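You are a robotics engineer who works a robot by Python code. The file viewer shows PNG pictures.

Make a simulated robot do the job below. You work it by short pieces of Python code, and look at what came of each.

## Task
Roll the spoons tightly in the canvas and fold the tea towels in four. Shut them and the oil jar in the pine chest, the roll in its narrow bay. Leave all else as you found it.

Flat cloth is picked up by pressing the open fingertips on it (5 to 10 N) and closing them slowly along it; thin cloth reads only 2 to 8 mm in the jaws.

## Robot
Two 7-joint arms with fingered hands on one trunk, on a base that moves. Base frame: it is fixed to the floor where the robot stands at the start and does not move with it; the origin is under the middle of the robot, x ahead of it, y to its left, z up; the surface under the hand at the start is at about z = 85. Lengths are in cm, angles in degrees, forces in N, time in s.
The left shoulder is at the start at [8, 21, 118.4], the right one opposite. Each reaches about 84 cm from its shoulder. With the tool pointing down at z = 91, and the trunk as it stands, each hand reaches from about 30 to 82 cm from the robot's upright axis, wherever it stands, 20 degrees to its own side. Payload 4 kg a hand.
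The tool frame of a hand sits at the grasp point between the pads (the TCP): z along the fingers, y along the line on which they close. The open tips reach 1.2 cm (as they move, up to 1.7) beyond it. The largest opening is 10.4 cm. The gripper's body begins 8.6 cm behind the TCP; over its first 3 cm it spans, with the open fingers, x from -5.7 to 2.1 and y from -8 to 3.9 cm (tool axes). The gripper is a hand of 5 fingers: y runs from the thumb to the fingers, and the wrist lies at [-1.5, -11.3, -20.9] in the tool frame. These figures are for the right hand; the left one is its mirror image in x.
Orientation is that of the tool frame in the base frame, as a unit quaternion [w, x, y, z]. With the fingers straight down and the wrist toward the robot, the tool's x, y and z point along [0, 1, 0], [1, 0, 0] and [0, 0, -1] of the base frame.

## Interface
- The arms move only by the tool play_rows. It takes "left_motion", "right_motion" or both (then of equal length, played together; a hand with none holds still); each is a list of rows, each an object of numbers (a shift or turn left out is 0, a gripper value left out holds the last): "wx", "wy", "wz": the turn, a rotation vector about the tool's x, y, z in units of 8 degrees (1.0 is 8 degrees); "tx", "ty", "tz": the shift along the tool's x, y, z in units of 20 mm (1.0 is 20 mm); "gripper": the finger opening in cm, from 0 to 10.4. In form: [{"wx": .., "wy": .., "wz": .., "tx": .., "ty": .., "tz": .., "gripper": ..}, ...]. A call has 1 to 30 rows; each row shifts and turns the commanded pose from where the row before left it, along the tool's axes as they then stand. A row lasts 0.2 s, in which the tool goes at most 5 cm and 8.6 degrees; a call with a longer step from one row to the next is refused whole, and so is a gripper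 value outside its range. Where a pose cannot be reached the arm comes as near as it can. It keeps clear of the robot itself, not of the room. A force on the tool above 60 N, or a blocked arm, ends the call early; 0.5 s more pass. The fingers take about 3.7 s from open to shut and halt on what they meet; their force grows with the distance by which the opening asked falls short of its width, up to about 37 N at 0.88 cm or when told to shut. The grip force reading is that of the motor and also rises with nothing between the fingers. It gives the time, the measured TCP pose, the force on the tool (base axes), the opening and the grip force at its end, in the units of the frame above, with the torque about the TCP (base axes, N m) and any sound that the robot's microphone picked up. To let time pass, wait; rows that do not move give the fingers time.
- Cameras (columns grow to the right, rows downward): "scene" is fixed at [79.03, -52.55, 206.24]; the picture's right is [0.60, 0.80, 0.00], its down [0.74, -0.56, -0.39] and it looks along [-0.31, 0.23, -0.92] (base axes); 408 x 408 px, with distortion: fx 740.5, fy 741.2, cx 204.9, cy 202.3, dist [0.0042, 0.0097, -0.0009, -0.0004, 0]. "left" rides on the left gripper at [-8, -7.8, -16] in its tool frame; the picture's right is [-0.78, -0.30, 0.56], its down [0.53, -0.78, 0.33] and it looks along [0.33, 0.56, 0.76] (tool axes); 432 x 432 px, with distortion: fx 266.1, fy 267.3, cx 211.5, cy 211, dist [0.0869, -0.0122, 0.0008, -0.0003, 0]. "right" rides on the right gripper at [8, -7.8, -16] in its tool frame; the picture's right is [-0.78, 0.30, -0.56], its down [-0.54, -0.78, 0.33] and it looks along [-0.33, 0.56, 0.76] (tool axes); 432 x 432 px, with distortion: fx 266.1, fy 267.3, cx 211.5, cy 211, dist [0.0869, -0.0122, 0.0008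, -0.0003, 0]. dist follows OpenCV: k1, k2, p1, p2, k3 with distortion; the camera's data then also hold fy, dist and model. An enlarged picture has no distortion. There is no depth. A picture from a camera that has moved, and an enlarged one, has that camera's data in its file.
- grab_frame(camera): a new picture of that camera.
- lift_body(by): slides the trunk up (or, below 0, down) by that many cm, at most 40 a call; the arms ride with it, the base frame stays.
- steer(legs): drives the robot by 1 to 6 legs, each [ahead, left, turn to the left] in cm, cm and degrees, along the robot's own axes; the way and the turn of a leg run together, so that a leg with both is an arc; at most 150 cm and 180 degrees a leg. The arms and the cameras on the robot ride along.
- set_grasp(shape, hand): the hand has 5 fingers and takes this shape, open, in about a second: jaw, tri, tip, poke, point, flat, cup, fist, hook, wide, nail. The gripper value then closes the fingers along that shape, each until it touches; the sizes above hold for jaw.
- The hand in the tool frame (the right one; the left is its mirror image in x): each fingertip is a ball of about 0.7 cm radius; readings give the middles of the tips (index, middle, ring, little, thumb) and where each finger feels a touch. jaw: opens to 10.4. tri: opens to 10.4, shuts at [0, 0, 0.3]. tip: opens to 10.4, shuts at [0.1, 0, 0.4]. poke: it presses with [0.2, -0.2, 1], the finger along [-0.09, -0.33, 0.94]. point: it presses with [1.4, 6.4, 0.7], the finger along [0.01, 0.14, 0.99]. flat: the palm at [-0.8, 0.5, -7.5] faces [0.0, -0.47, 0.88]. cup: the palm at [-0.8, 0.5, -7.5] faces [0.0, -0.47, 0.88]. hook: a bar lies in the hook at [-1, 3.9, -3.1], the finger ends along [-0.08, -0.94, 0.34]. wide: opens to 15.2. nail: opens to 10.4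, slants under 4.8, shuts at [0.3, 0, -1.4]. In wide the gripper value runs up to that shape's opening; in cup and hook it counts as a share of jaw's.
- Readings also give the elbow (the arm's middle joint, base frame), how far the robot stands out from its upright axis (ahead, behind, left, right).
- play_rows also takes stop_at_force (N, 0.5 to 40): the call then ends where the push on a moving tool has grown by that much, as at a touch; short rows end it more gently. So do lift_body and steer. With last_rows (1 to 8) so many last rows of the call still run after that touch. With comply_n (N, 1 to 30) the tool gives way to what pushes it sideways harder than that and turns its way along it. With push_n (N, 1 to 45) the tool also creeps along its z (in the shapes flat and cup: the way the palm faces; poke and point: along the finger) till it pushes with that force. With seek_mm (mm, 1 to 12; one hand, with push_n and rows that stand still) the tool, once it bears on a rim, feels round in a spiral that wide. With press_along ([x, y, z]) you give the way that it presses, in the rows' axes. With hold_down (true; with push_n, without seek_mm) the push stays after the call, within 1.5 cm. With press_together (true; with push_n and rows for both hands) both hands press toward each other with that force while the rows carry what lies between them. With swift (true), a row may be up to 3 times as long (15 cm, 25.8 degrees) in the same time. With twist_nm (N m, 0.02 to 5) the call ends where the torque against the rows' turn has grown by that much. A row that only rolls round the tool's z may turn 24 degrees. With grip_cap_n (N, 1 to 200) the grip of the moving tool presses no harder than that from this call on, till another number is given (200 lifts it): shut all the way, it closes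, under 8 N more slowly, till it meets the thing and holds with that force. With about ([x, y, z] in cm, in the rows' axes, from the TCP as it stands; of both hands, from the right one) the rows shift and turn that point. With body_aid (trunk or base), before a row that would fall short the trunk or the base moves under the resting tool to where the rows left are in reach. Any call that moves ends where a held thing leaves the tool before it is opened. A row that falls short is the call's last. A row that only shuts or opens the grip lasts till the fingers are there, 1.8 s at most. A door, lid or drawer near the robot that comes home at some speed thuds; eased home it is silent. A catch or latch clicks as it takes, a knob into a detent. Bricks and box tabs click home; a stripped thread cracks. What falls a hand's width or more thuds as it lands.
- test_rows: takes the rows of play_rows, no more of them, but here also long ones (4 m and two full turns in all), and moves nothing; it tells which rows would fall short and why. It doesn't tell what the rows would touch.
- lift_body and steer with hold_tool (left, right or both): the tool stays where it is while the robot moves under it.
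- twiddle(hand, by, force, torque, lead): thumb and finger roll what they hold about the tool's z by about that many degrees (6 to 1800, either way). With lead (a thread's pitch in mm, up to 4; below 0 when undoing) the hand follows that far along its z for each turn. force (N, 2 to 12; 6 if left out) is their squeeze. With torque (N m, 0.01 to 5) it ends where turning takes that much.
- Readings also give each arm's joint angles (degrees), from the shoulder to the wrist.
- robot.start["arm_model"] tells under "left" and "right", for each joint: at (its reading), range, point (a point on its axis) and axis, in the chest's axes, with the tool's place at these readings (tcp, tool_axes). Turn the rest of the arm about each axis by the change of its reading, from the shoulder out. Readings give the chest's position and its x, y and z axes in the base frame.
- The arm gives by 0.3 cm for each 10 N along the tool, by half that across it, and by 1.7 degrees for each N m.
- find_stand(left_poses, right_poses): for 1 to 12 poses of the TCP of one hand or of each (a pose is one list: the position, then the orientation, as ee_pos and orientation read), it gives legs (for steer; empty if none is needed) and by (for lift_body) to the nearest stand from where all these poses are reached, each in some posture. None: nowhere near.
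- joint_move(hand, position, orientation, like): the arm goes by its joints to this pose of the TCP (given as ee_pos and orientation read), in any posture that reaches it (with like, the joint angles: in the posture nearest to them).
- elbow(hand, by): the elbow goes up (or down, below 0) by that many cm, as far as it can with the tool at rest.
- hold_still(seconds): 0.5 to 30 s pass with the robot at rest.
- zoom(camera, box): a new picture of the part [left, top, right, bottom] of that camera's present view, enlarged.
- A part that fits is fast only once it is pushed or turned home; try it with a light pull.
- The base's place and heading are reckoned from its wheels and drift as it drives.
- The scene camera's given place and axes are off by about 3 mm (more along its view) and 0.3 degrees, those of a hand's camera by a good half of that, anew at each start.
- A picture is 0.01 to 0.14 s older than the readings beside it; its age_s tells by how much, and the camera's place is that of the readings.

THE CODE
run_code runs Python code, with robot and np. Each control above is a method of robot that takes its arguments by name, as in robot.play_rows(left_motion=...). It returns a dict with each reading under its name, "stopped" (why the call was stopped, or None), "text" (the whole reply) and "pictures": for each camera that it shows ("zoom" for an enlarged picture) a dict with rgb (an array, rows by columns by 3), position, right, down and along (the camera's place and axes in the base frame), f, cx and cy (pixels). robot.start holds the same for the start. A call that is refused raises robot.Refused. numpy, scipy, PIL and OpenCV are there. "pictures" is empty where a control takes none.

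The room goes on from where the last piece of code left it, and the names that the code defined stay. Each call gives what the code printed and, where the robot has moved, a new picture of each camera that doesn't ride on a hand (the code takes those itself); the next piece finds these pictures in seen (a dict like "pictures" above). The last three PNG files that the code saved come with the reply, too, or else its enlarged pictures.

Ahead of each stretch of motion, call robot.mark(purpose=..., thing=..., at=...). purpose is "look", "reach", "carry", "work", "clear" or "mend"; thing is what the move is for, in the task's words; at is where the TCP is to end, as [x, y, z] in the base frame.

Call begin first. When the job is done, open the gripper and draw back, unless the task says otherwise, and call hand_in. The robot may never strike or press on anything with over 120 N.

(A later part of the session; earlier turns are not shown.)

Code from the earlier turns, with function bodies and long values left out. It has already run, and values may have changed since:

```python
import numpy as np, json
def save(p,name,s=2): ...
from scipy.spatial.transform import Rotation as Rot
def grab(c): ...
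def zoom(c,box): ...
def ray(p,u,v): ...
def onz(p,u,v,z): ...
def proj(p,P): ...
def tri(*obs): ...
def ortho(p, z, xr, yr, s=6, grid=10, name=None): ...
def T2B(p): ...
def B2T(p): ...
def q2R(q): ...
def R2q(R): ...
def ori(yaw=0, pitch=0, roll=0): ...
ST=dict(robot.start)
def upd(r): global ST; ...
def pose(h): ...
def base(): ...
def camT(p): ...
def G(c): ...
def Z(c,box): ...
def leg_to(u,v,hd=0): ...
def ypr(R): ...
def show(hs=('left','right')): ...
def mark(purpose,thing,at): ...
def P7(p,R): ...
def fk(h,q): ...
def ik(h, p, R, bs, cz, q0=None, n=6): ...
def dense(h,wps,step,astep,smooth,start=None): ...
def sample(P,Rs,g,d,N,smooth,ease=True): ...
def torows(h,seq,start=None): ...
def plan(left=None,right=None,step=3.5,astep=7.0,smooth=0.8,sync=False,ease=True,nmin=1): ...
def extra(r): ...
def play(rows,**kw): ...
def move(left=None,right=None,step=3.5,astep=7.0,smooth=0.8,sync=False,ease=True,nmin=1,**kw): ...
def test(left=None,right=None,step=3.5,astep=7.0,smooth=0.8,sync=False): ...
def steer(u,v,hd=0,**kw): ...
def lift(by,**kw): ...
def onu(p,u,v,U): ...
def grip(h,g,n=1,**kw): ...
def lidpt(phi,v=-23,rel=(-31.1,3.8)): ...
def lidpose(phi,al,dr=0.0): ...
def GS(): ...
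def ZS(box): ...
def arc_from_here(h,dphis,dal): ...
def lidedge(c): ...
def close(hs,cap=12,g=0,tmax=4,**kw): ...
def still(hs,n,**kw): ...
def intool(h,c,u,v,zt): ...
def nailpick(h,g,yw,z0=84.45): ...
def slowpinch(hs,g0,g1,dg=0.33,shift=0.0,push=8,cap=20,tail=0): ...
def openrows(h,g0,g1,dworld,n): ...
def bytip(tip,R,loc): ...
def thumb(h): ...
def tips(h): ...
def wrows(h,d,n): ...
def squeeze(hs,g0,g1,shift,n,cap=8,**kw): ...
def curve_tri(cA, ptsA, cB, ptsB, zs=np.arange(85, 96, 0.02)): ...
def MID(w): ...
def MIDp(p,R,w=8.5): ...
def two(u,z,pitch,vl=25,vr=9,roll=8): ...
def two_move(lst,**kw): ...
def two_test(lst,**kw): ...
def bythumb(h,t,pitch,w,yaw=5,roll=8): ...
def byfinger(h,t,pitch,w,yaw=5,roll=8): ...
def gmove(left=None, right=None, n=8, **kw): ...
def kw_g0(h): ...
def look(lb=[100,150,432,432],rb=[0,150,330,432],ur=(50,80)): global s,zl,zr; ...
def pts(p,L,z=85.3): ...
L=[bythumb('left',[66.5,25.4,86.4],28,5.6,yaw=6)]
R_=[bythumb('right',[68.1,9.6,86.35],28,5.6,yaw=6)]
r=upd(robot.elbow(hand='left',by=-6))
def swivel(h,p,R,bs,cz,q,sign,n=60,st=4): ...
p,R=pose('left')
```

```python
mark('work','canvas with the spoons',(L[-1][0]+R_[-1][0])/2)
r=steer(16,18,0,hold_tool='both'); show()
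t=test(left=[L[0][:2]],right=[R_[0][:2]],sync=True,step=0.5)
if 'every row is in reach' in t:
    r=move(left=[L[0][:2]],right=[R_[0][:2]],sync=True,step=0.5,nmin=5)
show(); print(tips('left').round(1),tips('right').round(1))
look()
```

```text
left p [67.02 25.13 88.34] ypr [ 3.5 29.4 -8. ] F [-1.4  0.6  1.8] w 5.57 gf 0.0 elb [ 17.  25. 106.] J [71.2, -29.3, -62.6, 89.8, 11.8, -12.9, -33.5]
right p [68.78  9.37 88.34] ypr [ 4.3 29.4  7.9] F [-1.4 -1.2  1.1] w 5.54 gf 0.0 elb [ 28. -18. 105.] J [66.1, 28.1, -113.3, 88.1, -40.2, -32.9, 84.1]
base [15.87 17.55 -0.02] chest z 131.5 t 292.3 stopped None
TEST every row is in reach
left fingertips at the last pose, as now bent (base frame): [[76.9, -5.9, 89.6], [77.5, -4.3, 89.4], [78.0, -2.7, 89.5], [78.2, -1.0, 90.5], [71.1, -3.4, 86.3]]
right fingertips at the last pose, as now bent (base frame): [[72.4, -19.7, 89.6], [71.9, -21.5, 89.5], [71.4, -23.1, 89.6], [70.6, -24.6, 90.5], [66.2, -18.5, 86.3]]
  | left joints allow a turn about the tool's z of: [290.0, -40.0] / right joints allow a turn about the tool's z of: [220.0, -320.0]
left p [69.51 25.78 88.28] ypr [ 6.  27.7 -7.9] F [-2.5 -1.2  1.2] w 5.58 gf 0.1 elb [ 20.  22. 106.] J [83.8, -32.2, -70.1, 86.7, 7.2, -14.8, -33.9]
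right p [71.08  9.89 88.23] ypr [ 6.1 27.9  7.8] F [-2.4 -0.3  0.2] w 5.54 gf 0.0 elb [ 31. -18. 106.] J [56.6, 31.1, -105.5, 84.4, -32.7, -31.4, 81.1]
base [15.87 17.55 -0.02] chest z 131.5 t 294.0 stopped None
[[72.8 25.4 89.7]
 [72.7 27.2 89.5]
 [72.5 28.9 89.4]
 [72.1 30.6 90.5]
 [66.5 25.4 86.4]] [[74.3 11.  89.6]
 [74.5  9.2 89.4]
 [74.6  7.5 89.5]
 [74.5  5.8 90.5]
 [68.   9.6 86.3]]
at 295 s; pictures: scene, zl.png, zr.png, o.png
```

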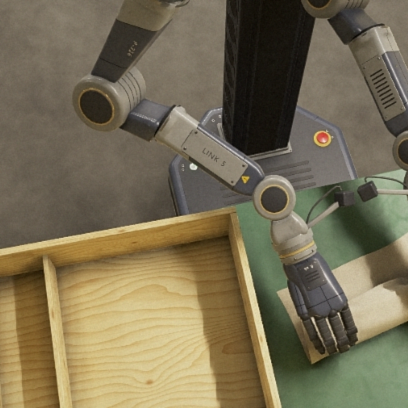

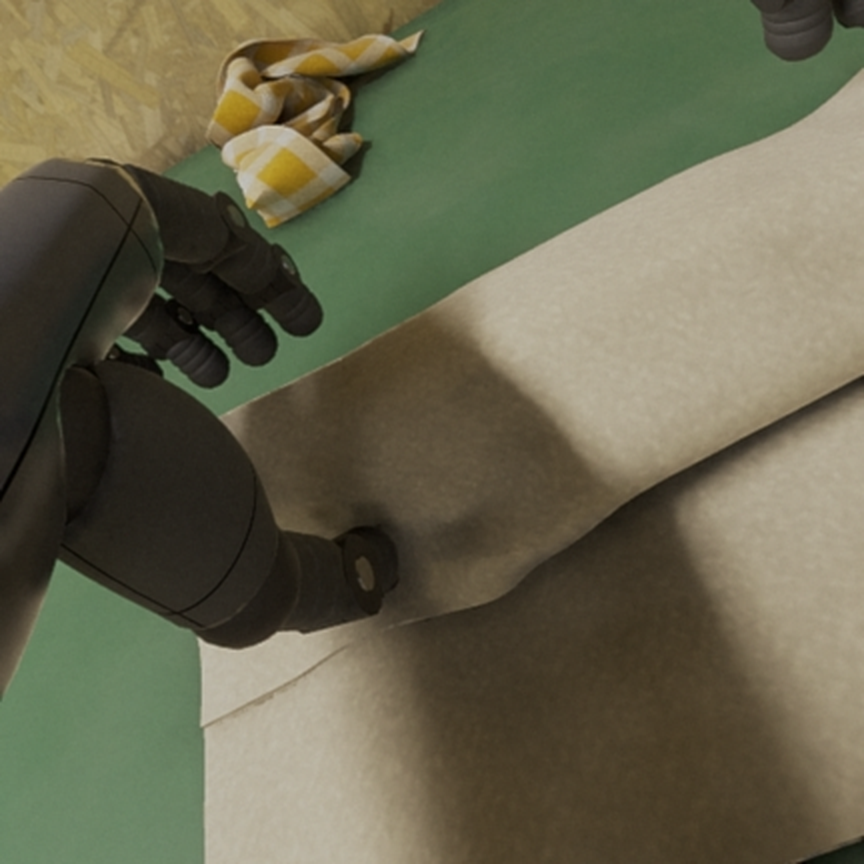

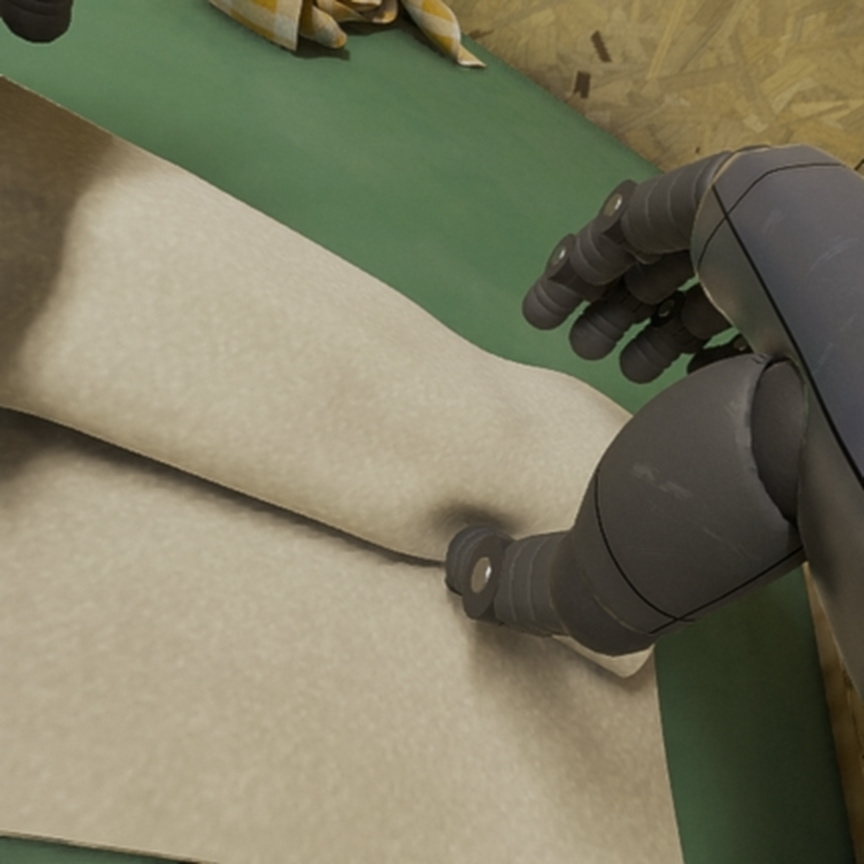

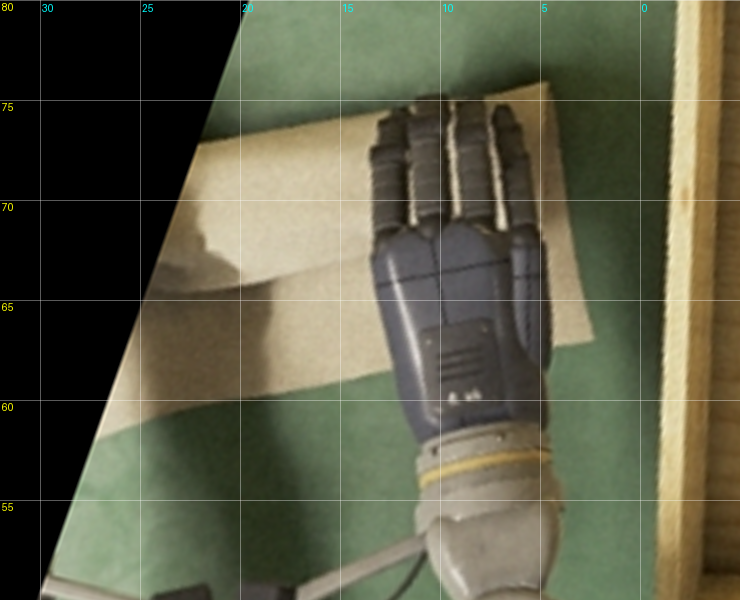

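```python
tl=thumb('left'); tr=thumb('right')
L=[bythumb('left',[tl[0],tl[1],86.4],16,6.8,yaw=8),bythumb('left',[tl[0]-0.1,tl[1],86.35],-1,6.8,yaw=10)]
R_=[bythumb('right',[tr[0],tr[1],86.35],16,7.6,yaw=8),bythumb('right',[tr[0]-0.1,tr[1],86.3],-1,7.6,yaw=10)]
t=test(left=L,right=R_,sync=True)
if 'every row is in reach' in t:
    mark('reach','canvas with the spoons',(L[-1][0]+R_[-1][0])/2)
    r=gmove(L,R_,n=8)
show(); print(tips('left').round(1),tips('right').round(1))
look()
```

```text
TEST every row is in reach
left fingertips at the last pose, as now bent (base frame): [[78.3, -5.8, 86.2], [78.6, -4.1, 86.0], [79.1, -2.4, 86.0], [79.7, -0.9, 87.1], [71.5, -3.5, 86.3]]
right fingertips at the last pose, as now bent (base frame): [[74.1, -19.6, 86.2], [73.6, -21.4, 86.1], [73.2, -23.1, 86.1], [73.0, -24.7, 87.1], [67.0, -18.6, 86.3]]
  | left hand out of reach, approached as far as the arm can: row 8 (row 8: joint 1 at its end (1 is at the shoulder); short by 0.3 cm and 4.0 degrees) / left joints allow a turn about the tool's z of: [0.0, -20.0] / right joints allow a turn about the tool's z of: [110.0, -20.0]
left p [70.15 25.95 86.94] ypr [ 9.3  5.4 -8.1] F [-1.1  1.4  1.1] w 6.73 gf 0.1 elb [ 27.  20. 108.] J [106.0, -37.9, -89.0, 83.5, -25.0, -42.7, -7.3]
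right p [72.38 10.34 86.52] ypr [10.  -1.   8.2] F [-0.1 -1.5 -0.1] w 7.6 gf 0.0 elb [ 45. -19. 117.] J [31.7, 61.0, -105.4, 73.5, 36.5, -39.2, 60.6]
base [15.87 17.55 -0.02] chest z 131.46 t 300.3 stopped None
[[74.4 26.  87. ]
 [74.  27.6 86.7]
 [73.8 29.3 86.8]
 [73.6 30.9 88.1]
 [66.1 25.3 86.2]] [[76.7 11.8 86.1]
 [77.  10.1 86. ]
 [77.4  8.4 86.1]
 [77.9  6.7 87.3]
 [67.9  9.6 86.3]]
at 300 s; pictures: scene, zl.png, zr.png, o.png
```

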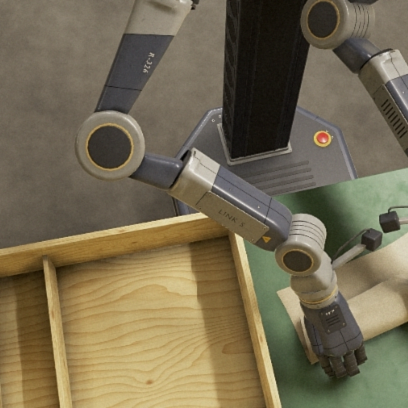

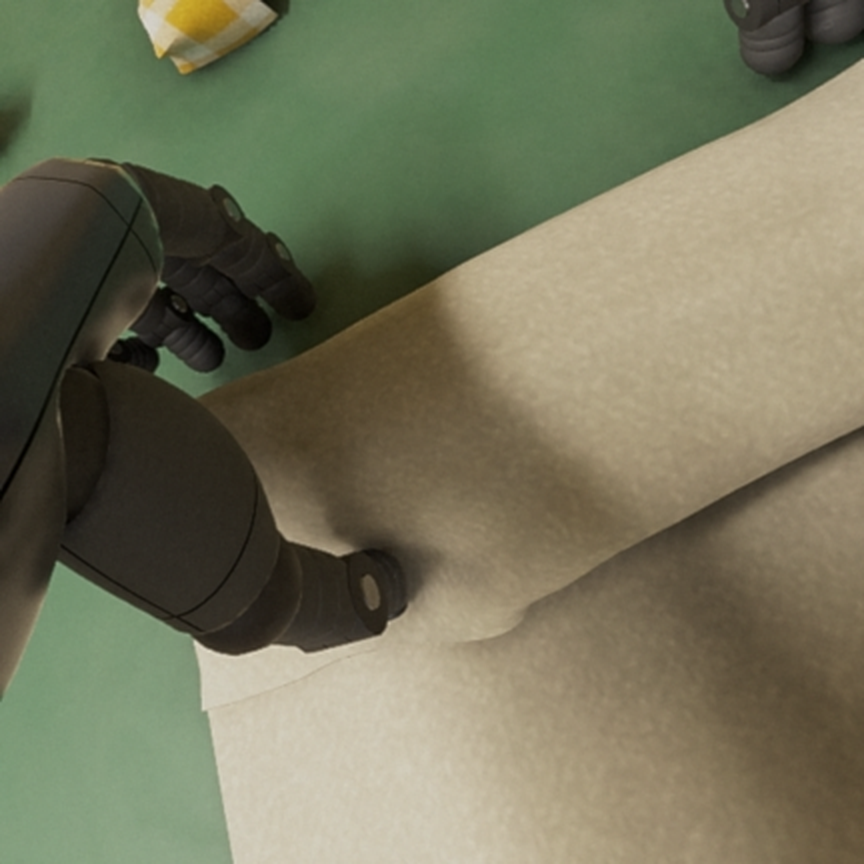

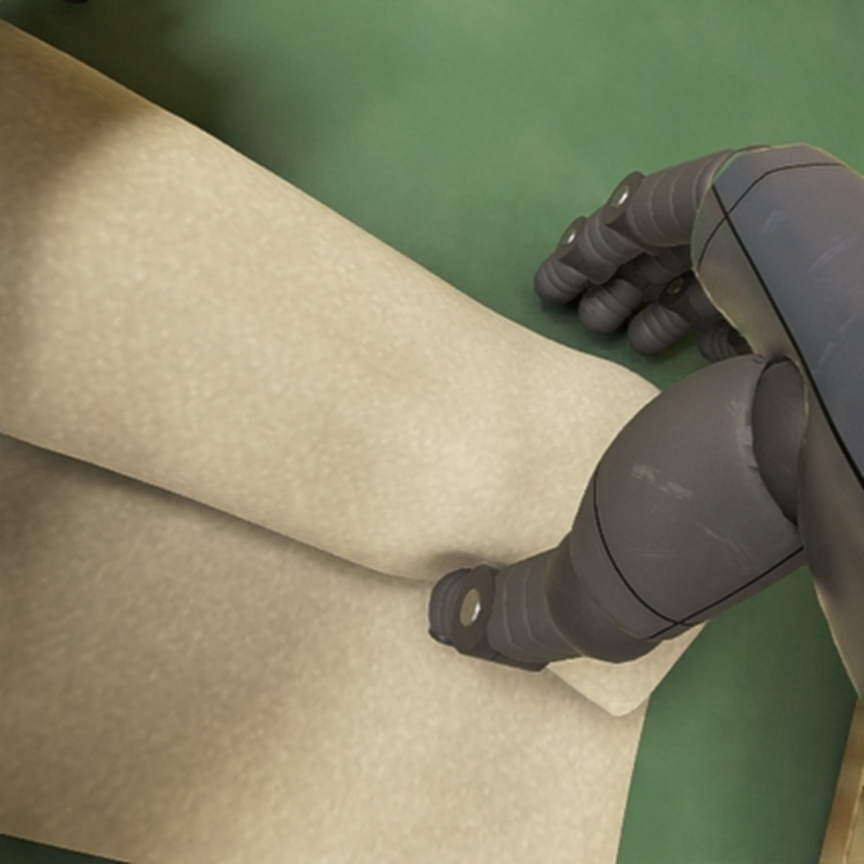

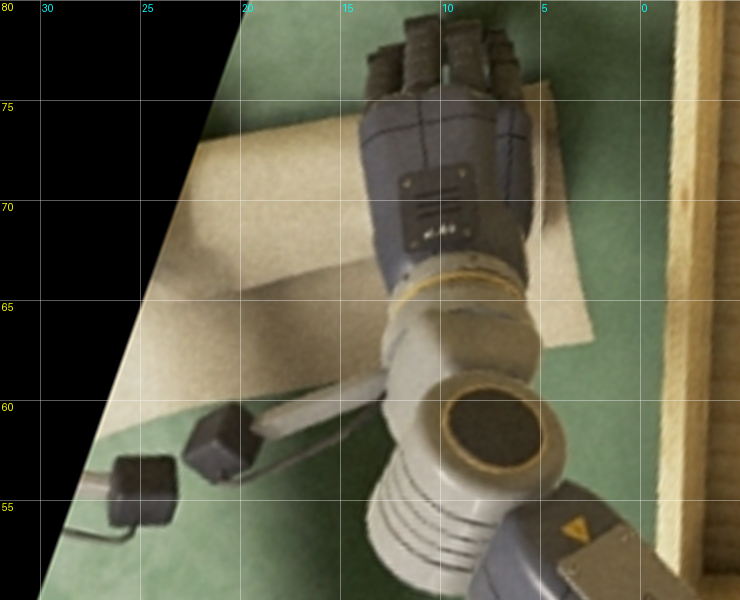

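```python
pl,Rl=pose('left'); bs=base(); cz=ST['chest position'][2]
tgt=L[-1]
qs=np.array(ST['left_joint angles'],float)
def worldfk(h,q,bs,cz):
    Rb=Rot.from_euler('z',bs[2],degrees=True).as_matrix(); a,b,P=fk(h,q); o=np.array([bs[0],bs[1],cz])
    return Rb@a+o,Rb@b,P@Rb.T+o
pup=np.array([67,30,98.]); Rup=ori(8,10,-8)
e0,q0,_=ik('left',pup,Rup,bs,cz,qs,n=1); print(e0,q0)
pend=tgt[0]+[0,1.5,9]
for qq in ([35,45,-100,80,10,-40,60],[50,30,-100,85,-20,-40,60]):
    e1,q1,el=ik('left',pend,tgt[1],bs,cz,qq,n=1); print(e1,q1,el)
    for a in np.linspace(0,1,7):
        p_,R__,P_=worldfk('left',q0+(q1-q0)*a,bs,cz); print('  ',p_.round(0),ypr(R__).round(0),P_[3].round(0))
```

```text
0.0 [102. -38. -91. 107. -20. -60. -15.]
0.0 [ 37.  53. -87.  91.  24. -71.  69.] [ 42.  55. 113.]
   [67. 30. 98.] [ 8. 10. -8.] [ 26.  20. 108.]
   [64. 27. 93.] [  4.   5. -10.] [ 22.  27. 104.]
   [61. 27. 89.] [  2.  -0. -10.] [ 21.  35. 102.]
   [61. 28. 87.] [  2.  -4. -10.] [ 23.  43. 102.]
   [62. 29. 88.] [ 4. -6. -8.] [ 28.  50. 104.]
   [66. 30. 90.] [ 7. -5. -7.] [ 35.  54. 108.]
   [70. 28. 95.] [10. -2. -8.] [ 42.  55. 113.]
0.0 [ 35.  45. -77.  91.  18. -74.  61.] [ 40.  52. 110.]
   [67. 30. 98.] [ 8. 10. -8.] [ 26.  20. 108.]
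   [63. 27. 93.] [ 4.  4. -9.] [ 22.  26. 104.]
   [61. 27. 89.] [ 3. -2. -9.] [ 21.  34. 102.]
   [60. 29. 87.] [ 3. -5. -8.] [ 22.  41. 101.]
   [62. 30. 87.] [ 5. -6. -7.] [ 27.  47. 103.]
   [66. 30. 90.] [ 8. -4. -6.] [ 33.  51. 106.]
   [70. 28. 96.] [10. -1. -8.] [ 40.  52. 110.]
at 300 s; pictures: none, as the robot has not moved
```

```python
W=[([69.6,25.9,91.5],ori(9,8,-8)),([66.5,29,101],ori(8,12,-8))]
t=test(left=W)
if 'every row is in reach' in t:
    mark('mend','canvas with the spoons',W[-1][0])
    r=move(left=W); show(['left'])
    pend=tgt[0]+[0,1.0,11]
    e1,q1,el=ik('left',pend,tgt[1],base(),ST['chest position'][2],[37,53,-87,91,24,-71,69],n=1); print(e1,q1,el)
    p7=P7(pend,tgt[1])
    mark('mend','canvas with the spoons',pend)
    try:
        r=upd(robot.joint_move(hand='left',position=list(p7[:3]),orientation=list(p7[3:]),like=[float(x) for x in q1])); extra(r)
    except robot.Refused as e: print('REFUSED',e)
    show()
    l=G('left'); save(l,'l.png')
```

```text
TEST every row is in reach
left fingertips at the last pose, as now bent (base frame): [[76.3, -1.8, 101.5], [76.8, -0.2, 101.3], [77.3, 1.4, 101.3], [77.7, 3.0, 102.5], [68.7, 1.0, 99.8]]
  | left joints allow a turn about the tool's z of: [20.0, -70.0]
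left p [ 66.55  29.07 100.96] ypr [ 8.2 11.6 -8.1] F [-0.5 -1.2  1. ] w 6.73 gf 0.0 elb [ 25.  19. 108.] J [98.9, -40.2, -91.1, 111.9, -22.9, -61.6, -14.4]
base [15.87 17.55 -0.02] chest z 131.46 t 302.6 stopped None
0.0 [ 35.  55. -85.  92.  25. -74.  69.] [ 43.  55. 114.]
left p [70.45 27.22 97.54] ypr [ 9.7 -1.2 -8.2] F [-2.4 -0.4  1.1] w 6.73 gf 0.0 elb [ 42.  54. 113.] J [36.0, 51.6, -82.0, 93.8, 23.0, -75.3, 66.3]
right p [72.4  10.4  86.52] ypr [10.  -0.9  8.1] F [-0.7 -0.4  1.3] w 7.6 gf 0.0 elb [ 45. -19. 117.] J [31.8, 60.8, -105.4, 73.5, 36.2, -39.1, 60.7]
base [15.87 17.55 -0.02] chest z 131.54 t 306.3 stopped None
at 306 s; pictures: scene, l.png
```

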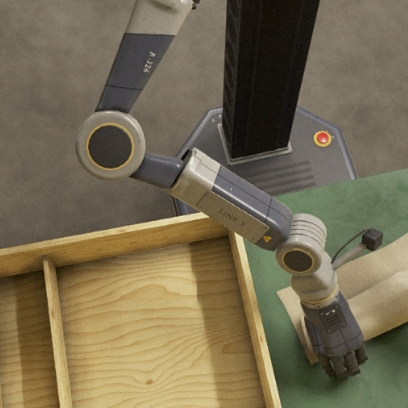

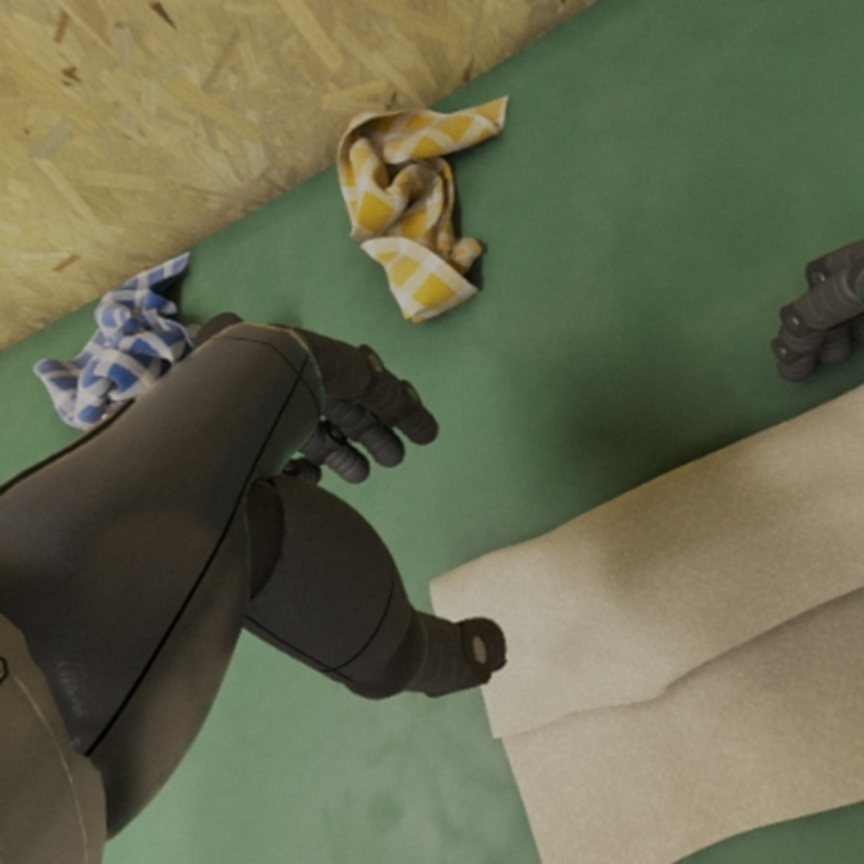

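```python
ortho(l,86,(54,80),(8,36),28,2,'o.png')
zl=Z('left',[200,200,432,432]); save(zl,'zl.png',1 if zl['rgb'].shape[0]>600 else 2)
```

```text
at 306 s; pictures: o.png, zl.png
```

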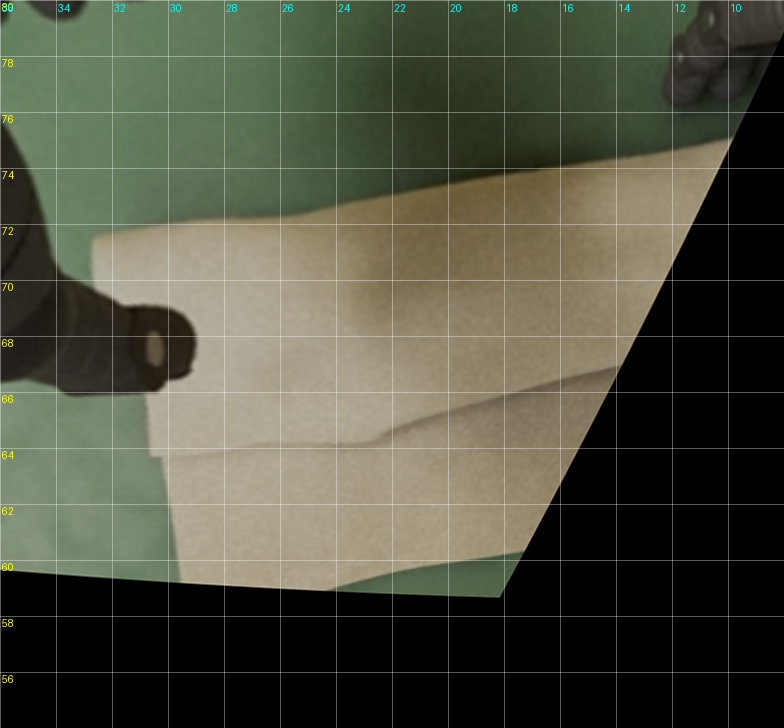

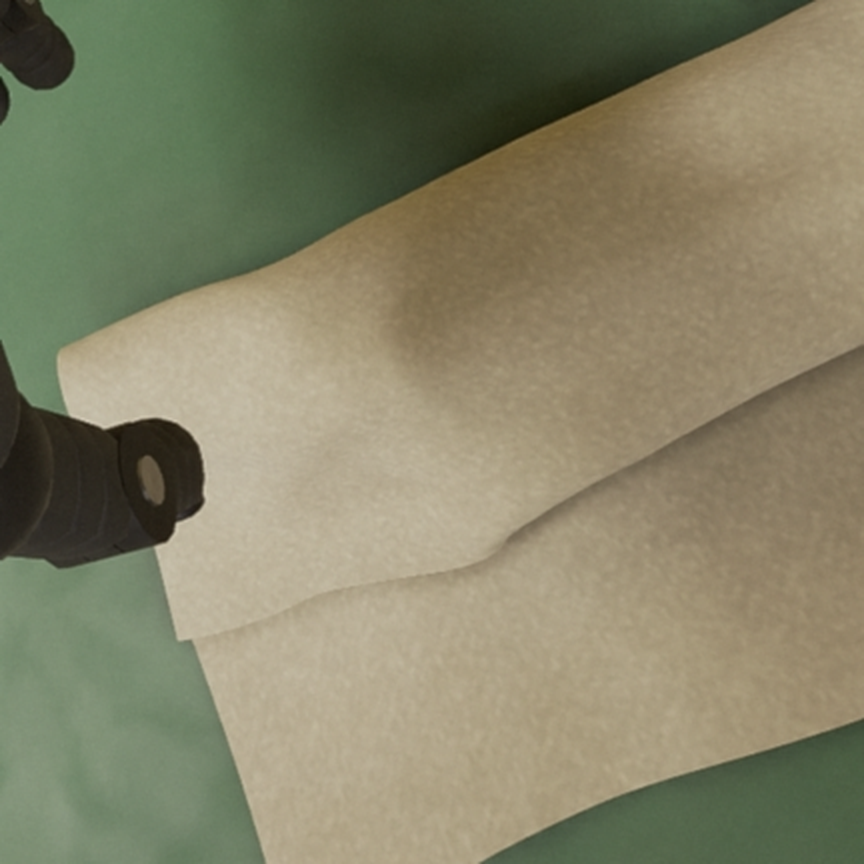

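```python
a=bythumb('left',[63.3,24.3,86.27],-1,8.6,yaw=10)
mark('reach','canvas with the spoons',a[0])
r=move(left=[(a[0]+[0,0,3.5],a[1],8.6),a],step=2.0)
show(['left']); print(tips('left').round(1))
L=[byfinger('left',[72.9,26.0,86.15],-1,3.2,yaw=10)]
R_=[byfinger('right',[75.8,11.0,86.12],-1,3.2,yaw=10)]
print(L[0][0],R_[0][0])
mark('work','canvas with the spoons',(L[-1][0]+R_[-1][0])/2)
r=gmove(L,R_,n=14,grip_cap_n=10)
show(); print(tips('left').round(1),tips('right').round(1))
look(ur=(55,85))
```

```text
| left joints allow a turn about the tool's z of: [50.0, -130.0]
left p [68.3  25.18 86.47] ypr [10.3 -1.  -7.8] F [-0.7  0.3  1.6] w 8.51 gf 0.0 elb [ 39.  52. 109.] J [35.7, 40.4, -91.2, 83.8, 9.0, -63.1, 73.4]
base [15.87 17.55 -0.02] chest z 131.49 t 308.9 stopped None
[[73.2 25.4 86. ]
 [73.  27.  85.8]
 [72.7 28.8 85.9]
 [72.5 30.4 87.3]
 [63.3 24.2 86.3]]
[70.63 25.66 86.59] [73.55 10.55 86.56]
  | left joints allow a turn about the tool's z of: [40.0, -120.0] / right joints allow a turn about the tool's z of: [110.0, -20.0] / stopped in row 9 (left hand): the held thing left the tool; the commanded pose is now the measured one
STOPPED stopped in row 9 (left hand): the held thing left the tool; the commanded pose is now the measured one
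left p [69.77 25.52 86.58] ypr [10.3 -1.  -7.8] F [-1.6 -0.1  1.4] w 4.78 gf 0.1 elb [ 39.  51. 109.] J [33.9, 41.7, -89.2, 81.2, 10.9, -61.8, 72.1]
right p [73.04 10.48 86.62] ypr [10.  -0.9  8.1] F [-1.5 -0.4  0.9] w 4.78 gf 9.4 elb [ 46. -19. 118.] J [30.8, 61.3, -104.9, 72.1, 37.7, -38.8, 59.7]
base [15.87 17.55 -0.02] chest z 131.49 t 311.0 stopped stopped in row 9 (left hand): the held thing left the tool; the commanded pose is now the measured one
[[72.9 25.5 86.2]
 [72.7 27.1 86. ]
 [72.4 28.8 86.1]
 [72.4 30.4 87.2]
 [66.9 24.9 86.4]] [[75.9 11.6 86.3]
 [76.5 10.1 86. ]
 [76.5  8.2 86.2]
 [76.8  6.7 87.1]
 [70.1 10.  86.3]]
at 312 s; pictures: scene, zl.png, zr.png, o.png
```

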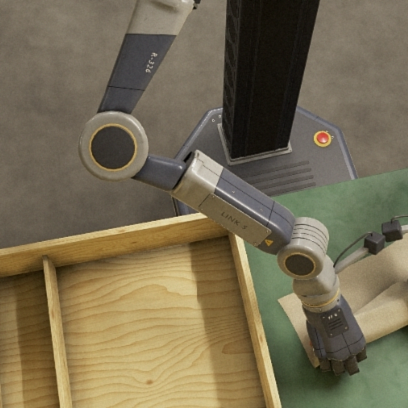

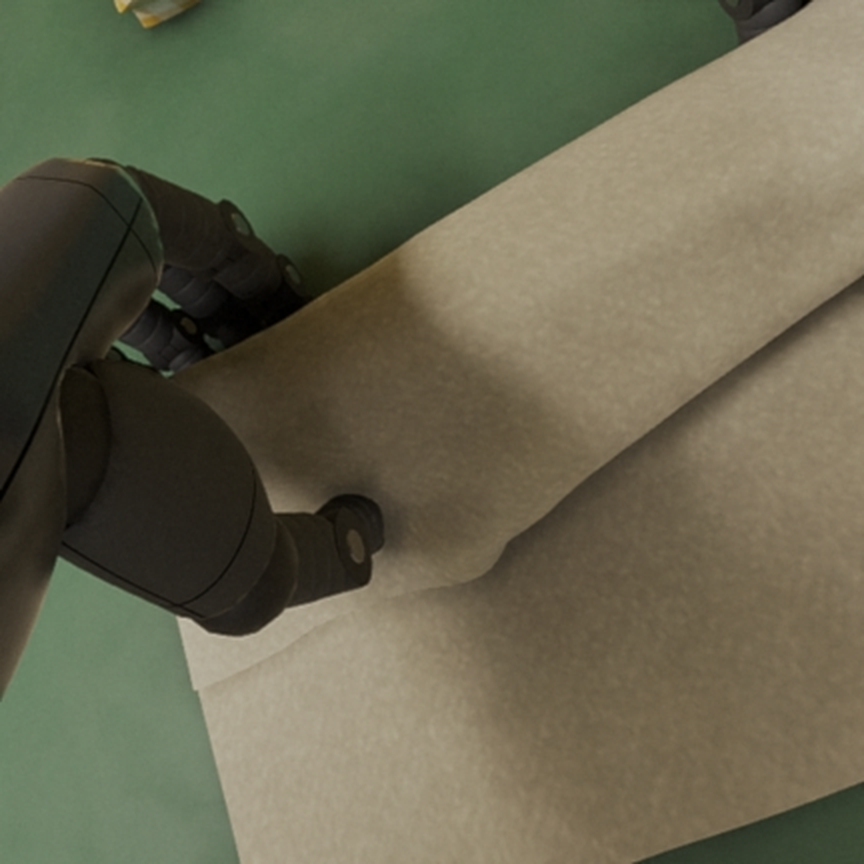

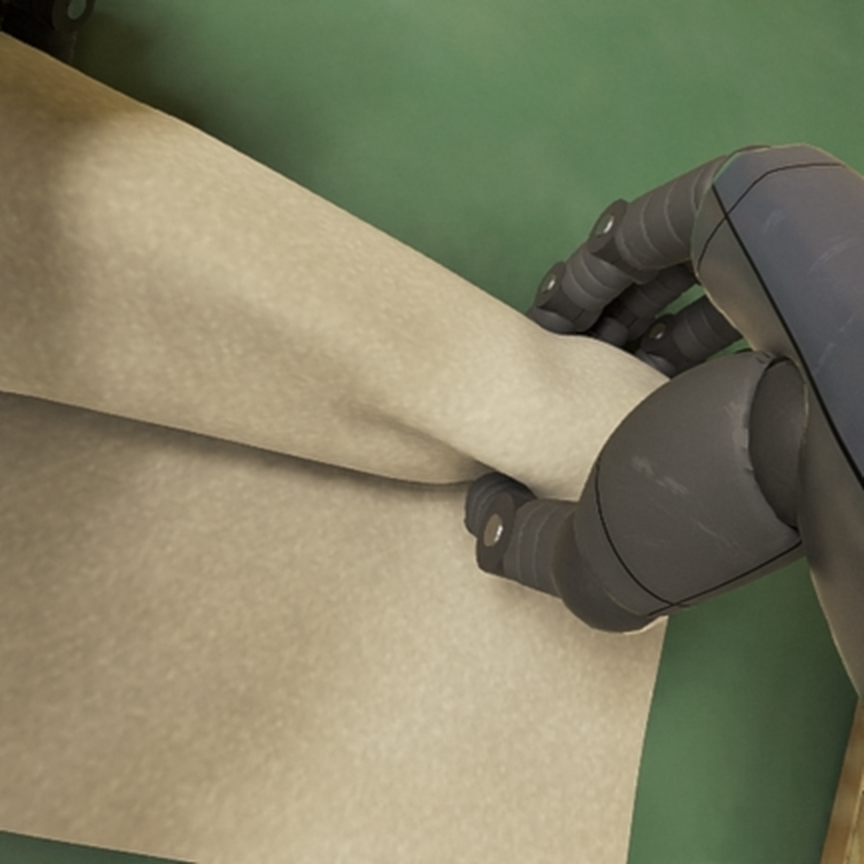

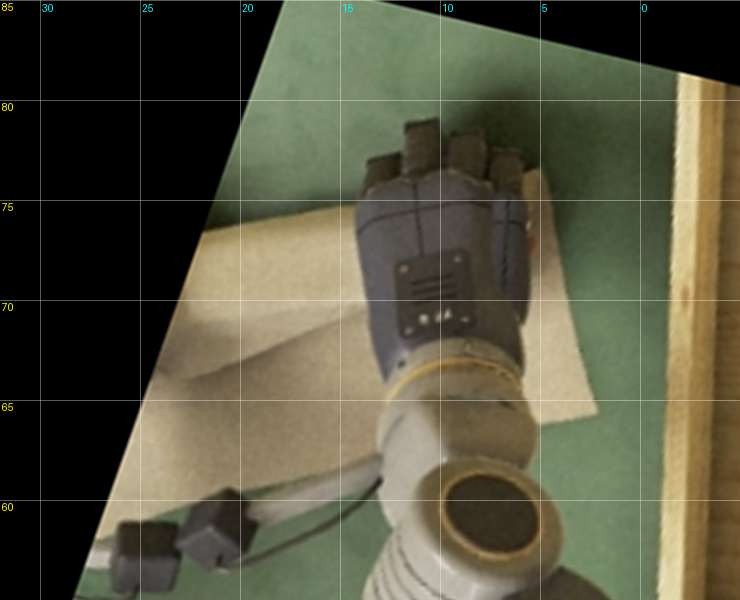

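```python
L=[byfinger('left',[73.1,26.1,86.15],-1,3.0,yaw=10)]
mark('work','canvas with the spoons',L[-1][0])
r=gmove(L,None,n=5,grip_cap_n=10)
if not r['stopped']: r=still('left',2)
show(); print(tips('left').round(1),tips('right').round(1))
look(ur=(55,85))
s=GS(); c=proj(s,[73,6,86.5])[0]; zs=ZS([c[0]-40,c[1]-40,c[0]+40,c[1]+40]); save(zs,'o.png',1 if zs['rgb'].shape[0]>600 else 2)
```

```text
| left joints allow a turn about the tool's z of: [40.0, -110.0]
  | left joints allow a turn about the tool's z of: [40.0, -110.0]
left p [70.9  25.75 86.68] ypr [10.2 -0.9 -7.9] F [-1.5 -1.4  3.6] w 3.27 gf 10.2 elb [ 40.  51. 110.] J [32.6, 42.9, -87.6, 79.0, 12.5, -60.6, 71.0]
right p [73.01 10.47 86.64] ypr [10.  -0.9  8.1] F [-1.3 -0.3  1.1] w 3.74 gf 0.8 elb [ 46. -19. 118.] J [30.8, 61.3, -104.9, 72.1, 37.6, -38.8, 59.8]
base [15.87 17.55 -0.02] chest z 131.49 t 314.1 stopped None
[[73.4 25.5 86.3]
 [72.9 27.1 86.2]
 [72.2 28.8 86.3]
 [72.1 30.4 87.2]
 [68.8 25.3 86.5]] [[75.2 11.4 86.3]
 [75.9  9.9 86.1]
 [75.6  8.1 86.2]
 [76.   6.6 87.2]
 [70.5 10.2 86.4]]
at 314 s; pictures: scene, zl.png, zr.png, o.png
```

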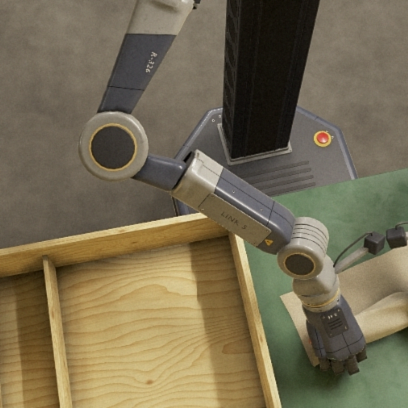

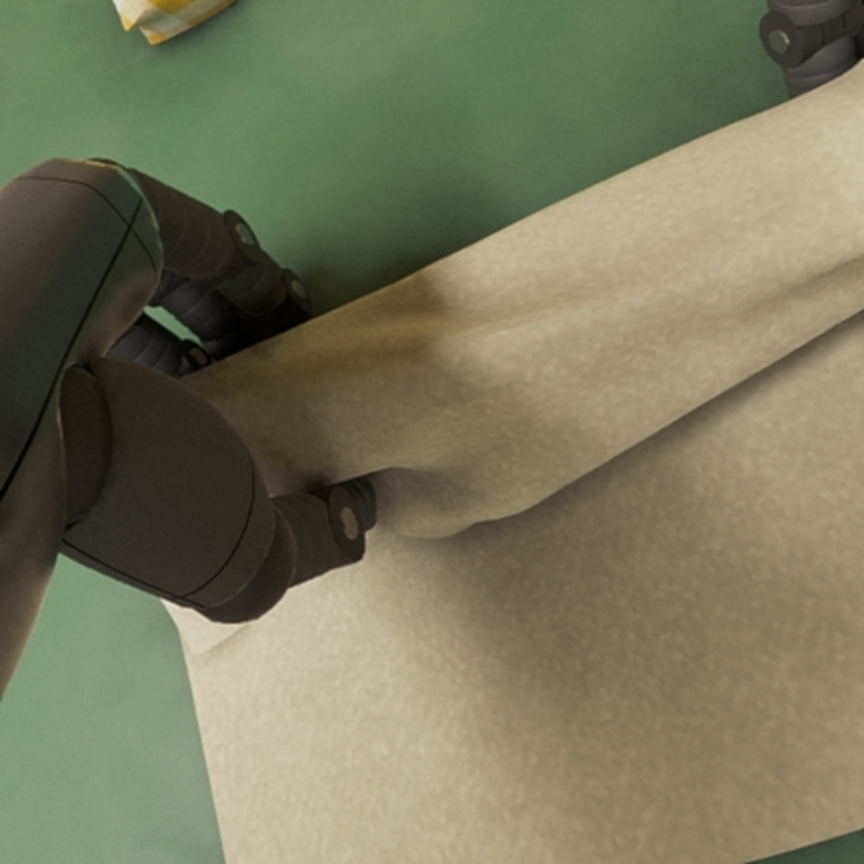

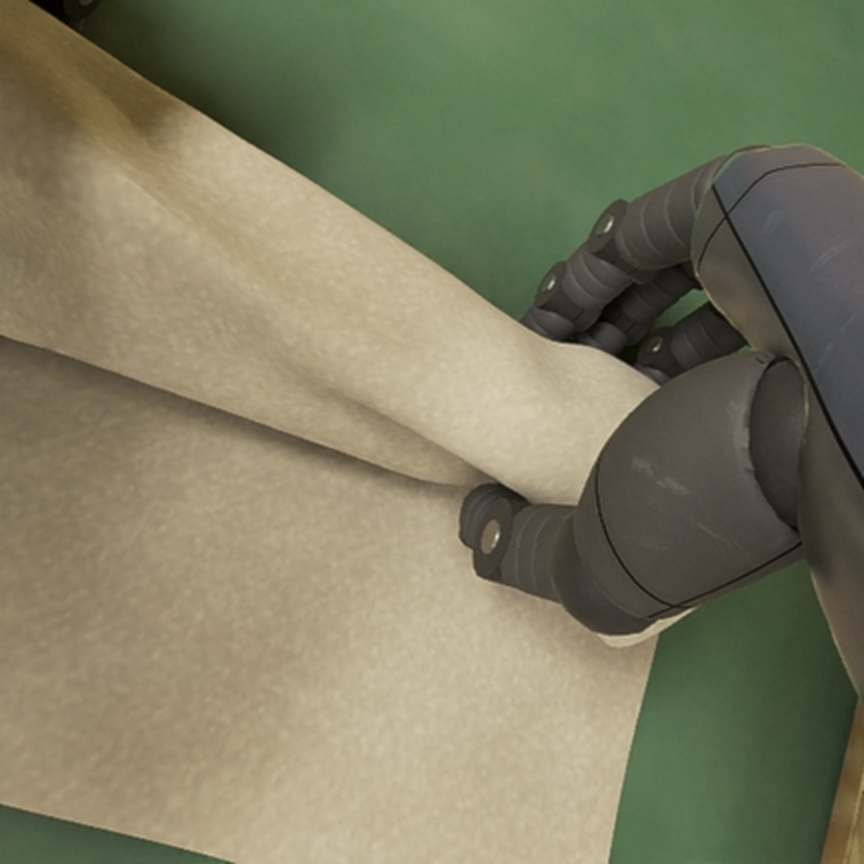

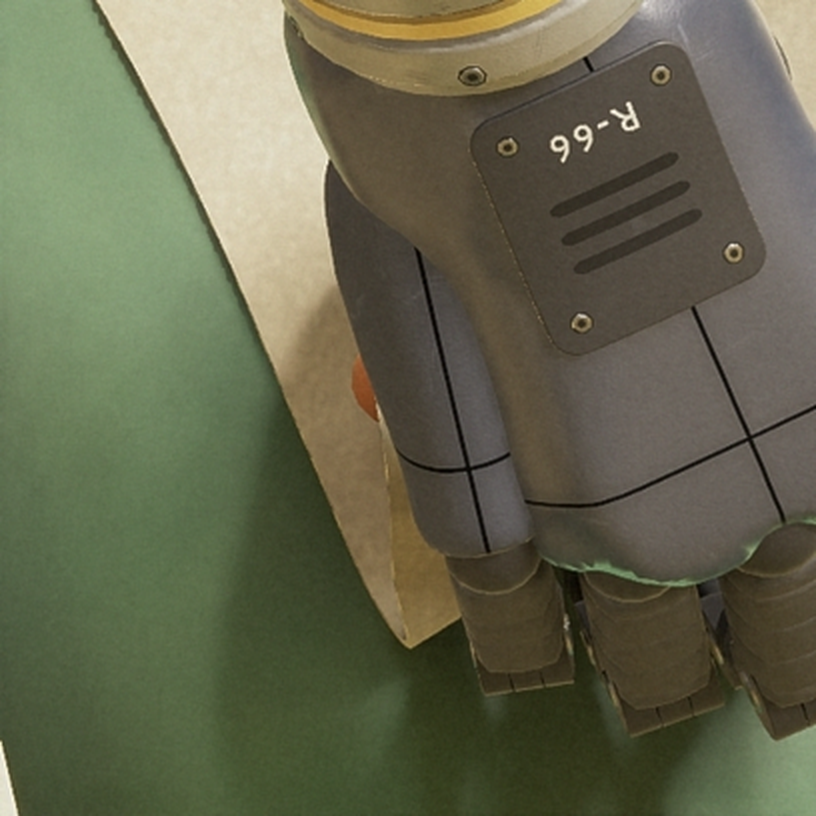

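```python
def about(h,piv,dp,shift=(0,0,0),yaw=10,start=None):
    p,R=pose(h) if start is None else start
    ax=Rot.from_euler('z',yaw,degrees=True).apply([0,-1,0]); Q=Rot.from_rotvec(ax*np.radians(dp)).as_matrix()
    return (np.array(piv)+Q@(p-piv)+np.array(shift,float),Q@R)
R_=[byfinger('right',[75.5,11.0,86.2],-1,2.8,yaw=10)]
mark('work','canvas with the spoons',R_[-1][0])
r=gmove(None,R_,n=3,grip_cap_n=10); r=still('right',2); show(['right'])
WL=[about('left',thumb('left'),d,(0.012*d,0,0)) for d in (11,22,33,44)]
WR=[about('right',thumb('right'),d,(0.012*d,0,0.05)) for d in (11,22,33,44)]
t=test(left=WL,right=WR,sync=True)
if 'every row is in reach' in t:
    mark('work','canvas with the spoons',(WL[-1][0]+WR[-1][0])/2)
    r=move(left=WL,right=WR,sync=True,astep=5)
show(); print(tips('left').round(1),tips('right').round(1))
look(ur=(55,85))
```

```text
| left_touch: [-, -, -, -, [0.05, -1.79, 0.93]] / right_touch: [-, [-1.09, 1.98, -0.44], -, -, [-0.02, -1.42, 0.44]] / right joints allow a turn about the tool's z of: [110.0, -20.0]
  | left_touch: [-, -, -, -, [0.12, -1.91, 0.9]] / right_touch: [-, -, -, -, [0.06, -1.53, 0.47]] / right joints allow a turn about the tool's z of: [110.0, -20.0]
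right p [73.43 10.58 86.68] ypr [10.  -0.9  8.1] F [-0.4 -1.3  1.4] w 2.56 gf 0.9 elb [ 46. -18. 118.] J [30.0, 61.5, -104.5, 70.9, 38.6, -38.4, 59.0]
base [15.86 17.56 -0.02] chest z 131.49 t 316.1 stopped None
TEST every row is in reach
left fingertips at the last pose, as now bent (base frame): [[76.7, -5.9, 89.2], [77.1, -4.3, 89.0], [77.2, -2.5, 88.8], [77.1, -0.8, 89.6], [73.8, -4.6, 86.3]]
right fingertips at the last pose, as now bent (base frame): [[73.0, -19.6, 89.2], [72.9, -21.3, 89.2], [72.5, -23.0, 89.4], [71.2, -24.4, 89.9], [70.0, -19.4, 86.4]]
  | right_touch: [-, -, -, -, [0.0, -1.35, 0.59]] / left joints allow a turn about the tool's z of: [330.0, -290.0] / right joints allow a turn about the tool's z of: [0.0, 0.0]
left p [70.73 25.69 87.99] ypr [10.4 43.2 -8.2] F [-0.6 -1.2 -0.1] w 2.93 gf 0.4 elb [ 32.  50. 105.] J [46.1, 25.8, -109.4, 75.1, -66.4, -57.6, 116.0]
right p [73.29 10.42 88.19] ypr [10.2 43.1  7.9] F [0.4 1.3 0.3] w 2.48 gf 0.8 elb [ 23.  -4. 101.] J [14.5, 2.1, -26.8, 73.0, -38.3, 7.2, 44.2]
base [15.87 17.55 -0.02] chest z 131.44 t 319.9 stopped None
[[72.6 25.4 89.2]
 [72.4 27.1 89.2]
 [71.6 28.7 88.8]
 [70.8 30.2 89.6]
 [69.4 25.4 86.2]] [[74.7 11.3 89.2]
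 [75.3  9.8 89.2]
 [75.6  8.  89.3]
 [75.   6.4 90. ]
 [72.  10.3 86.5]]
at 320 s; pictures: scene, zl.png, zr.png, o.png
```

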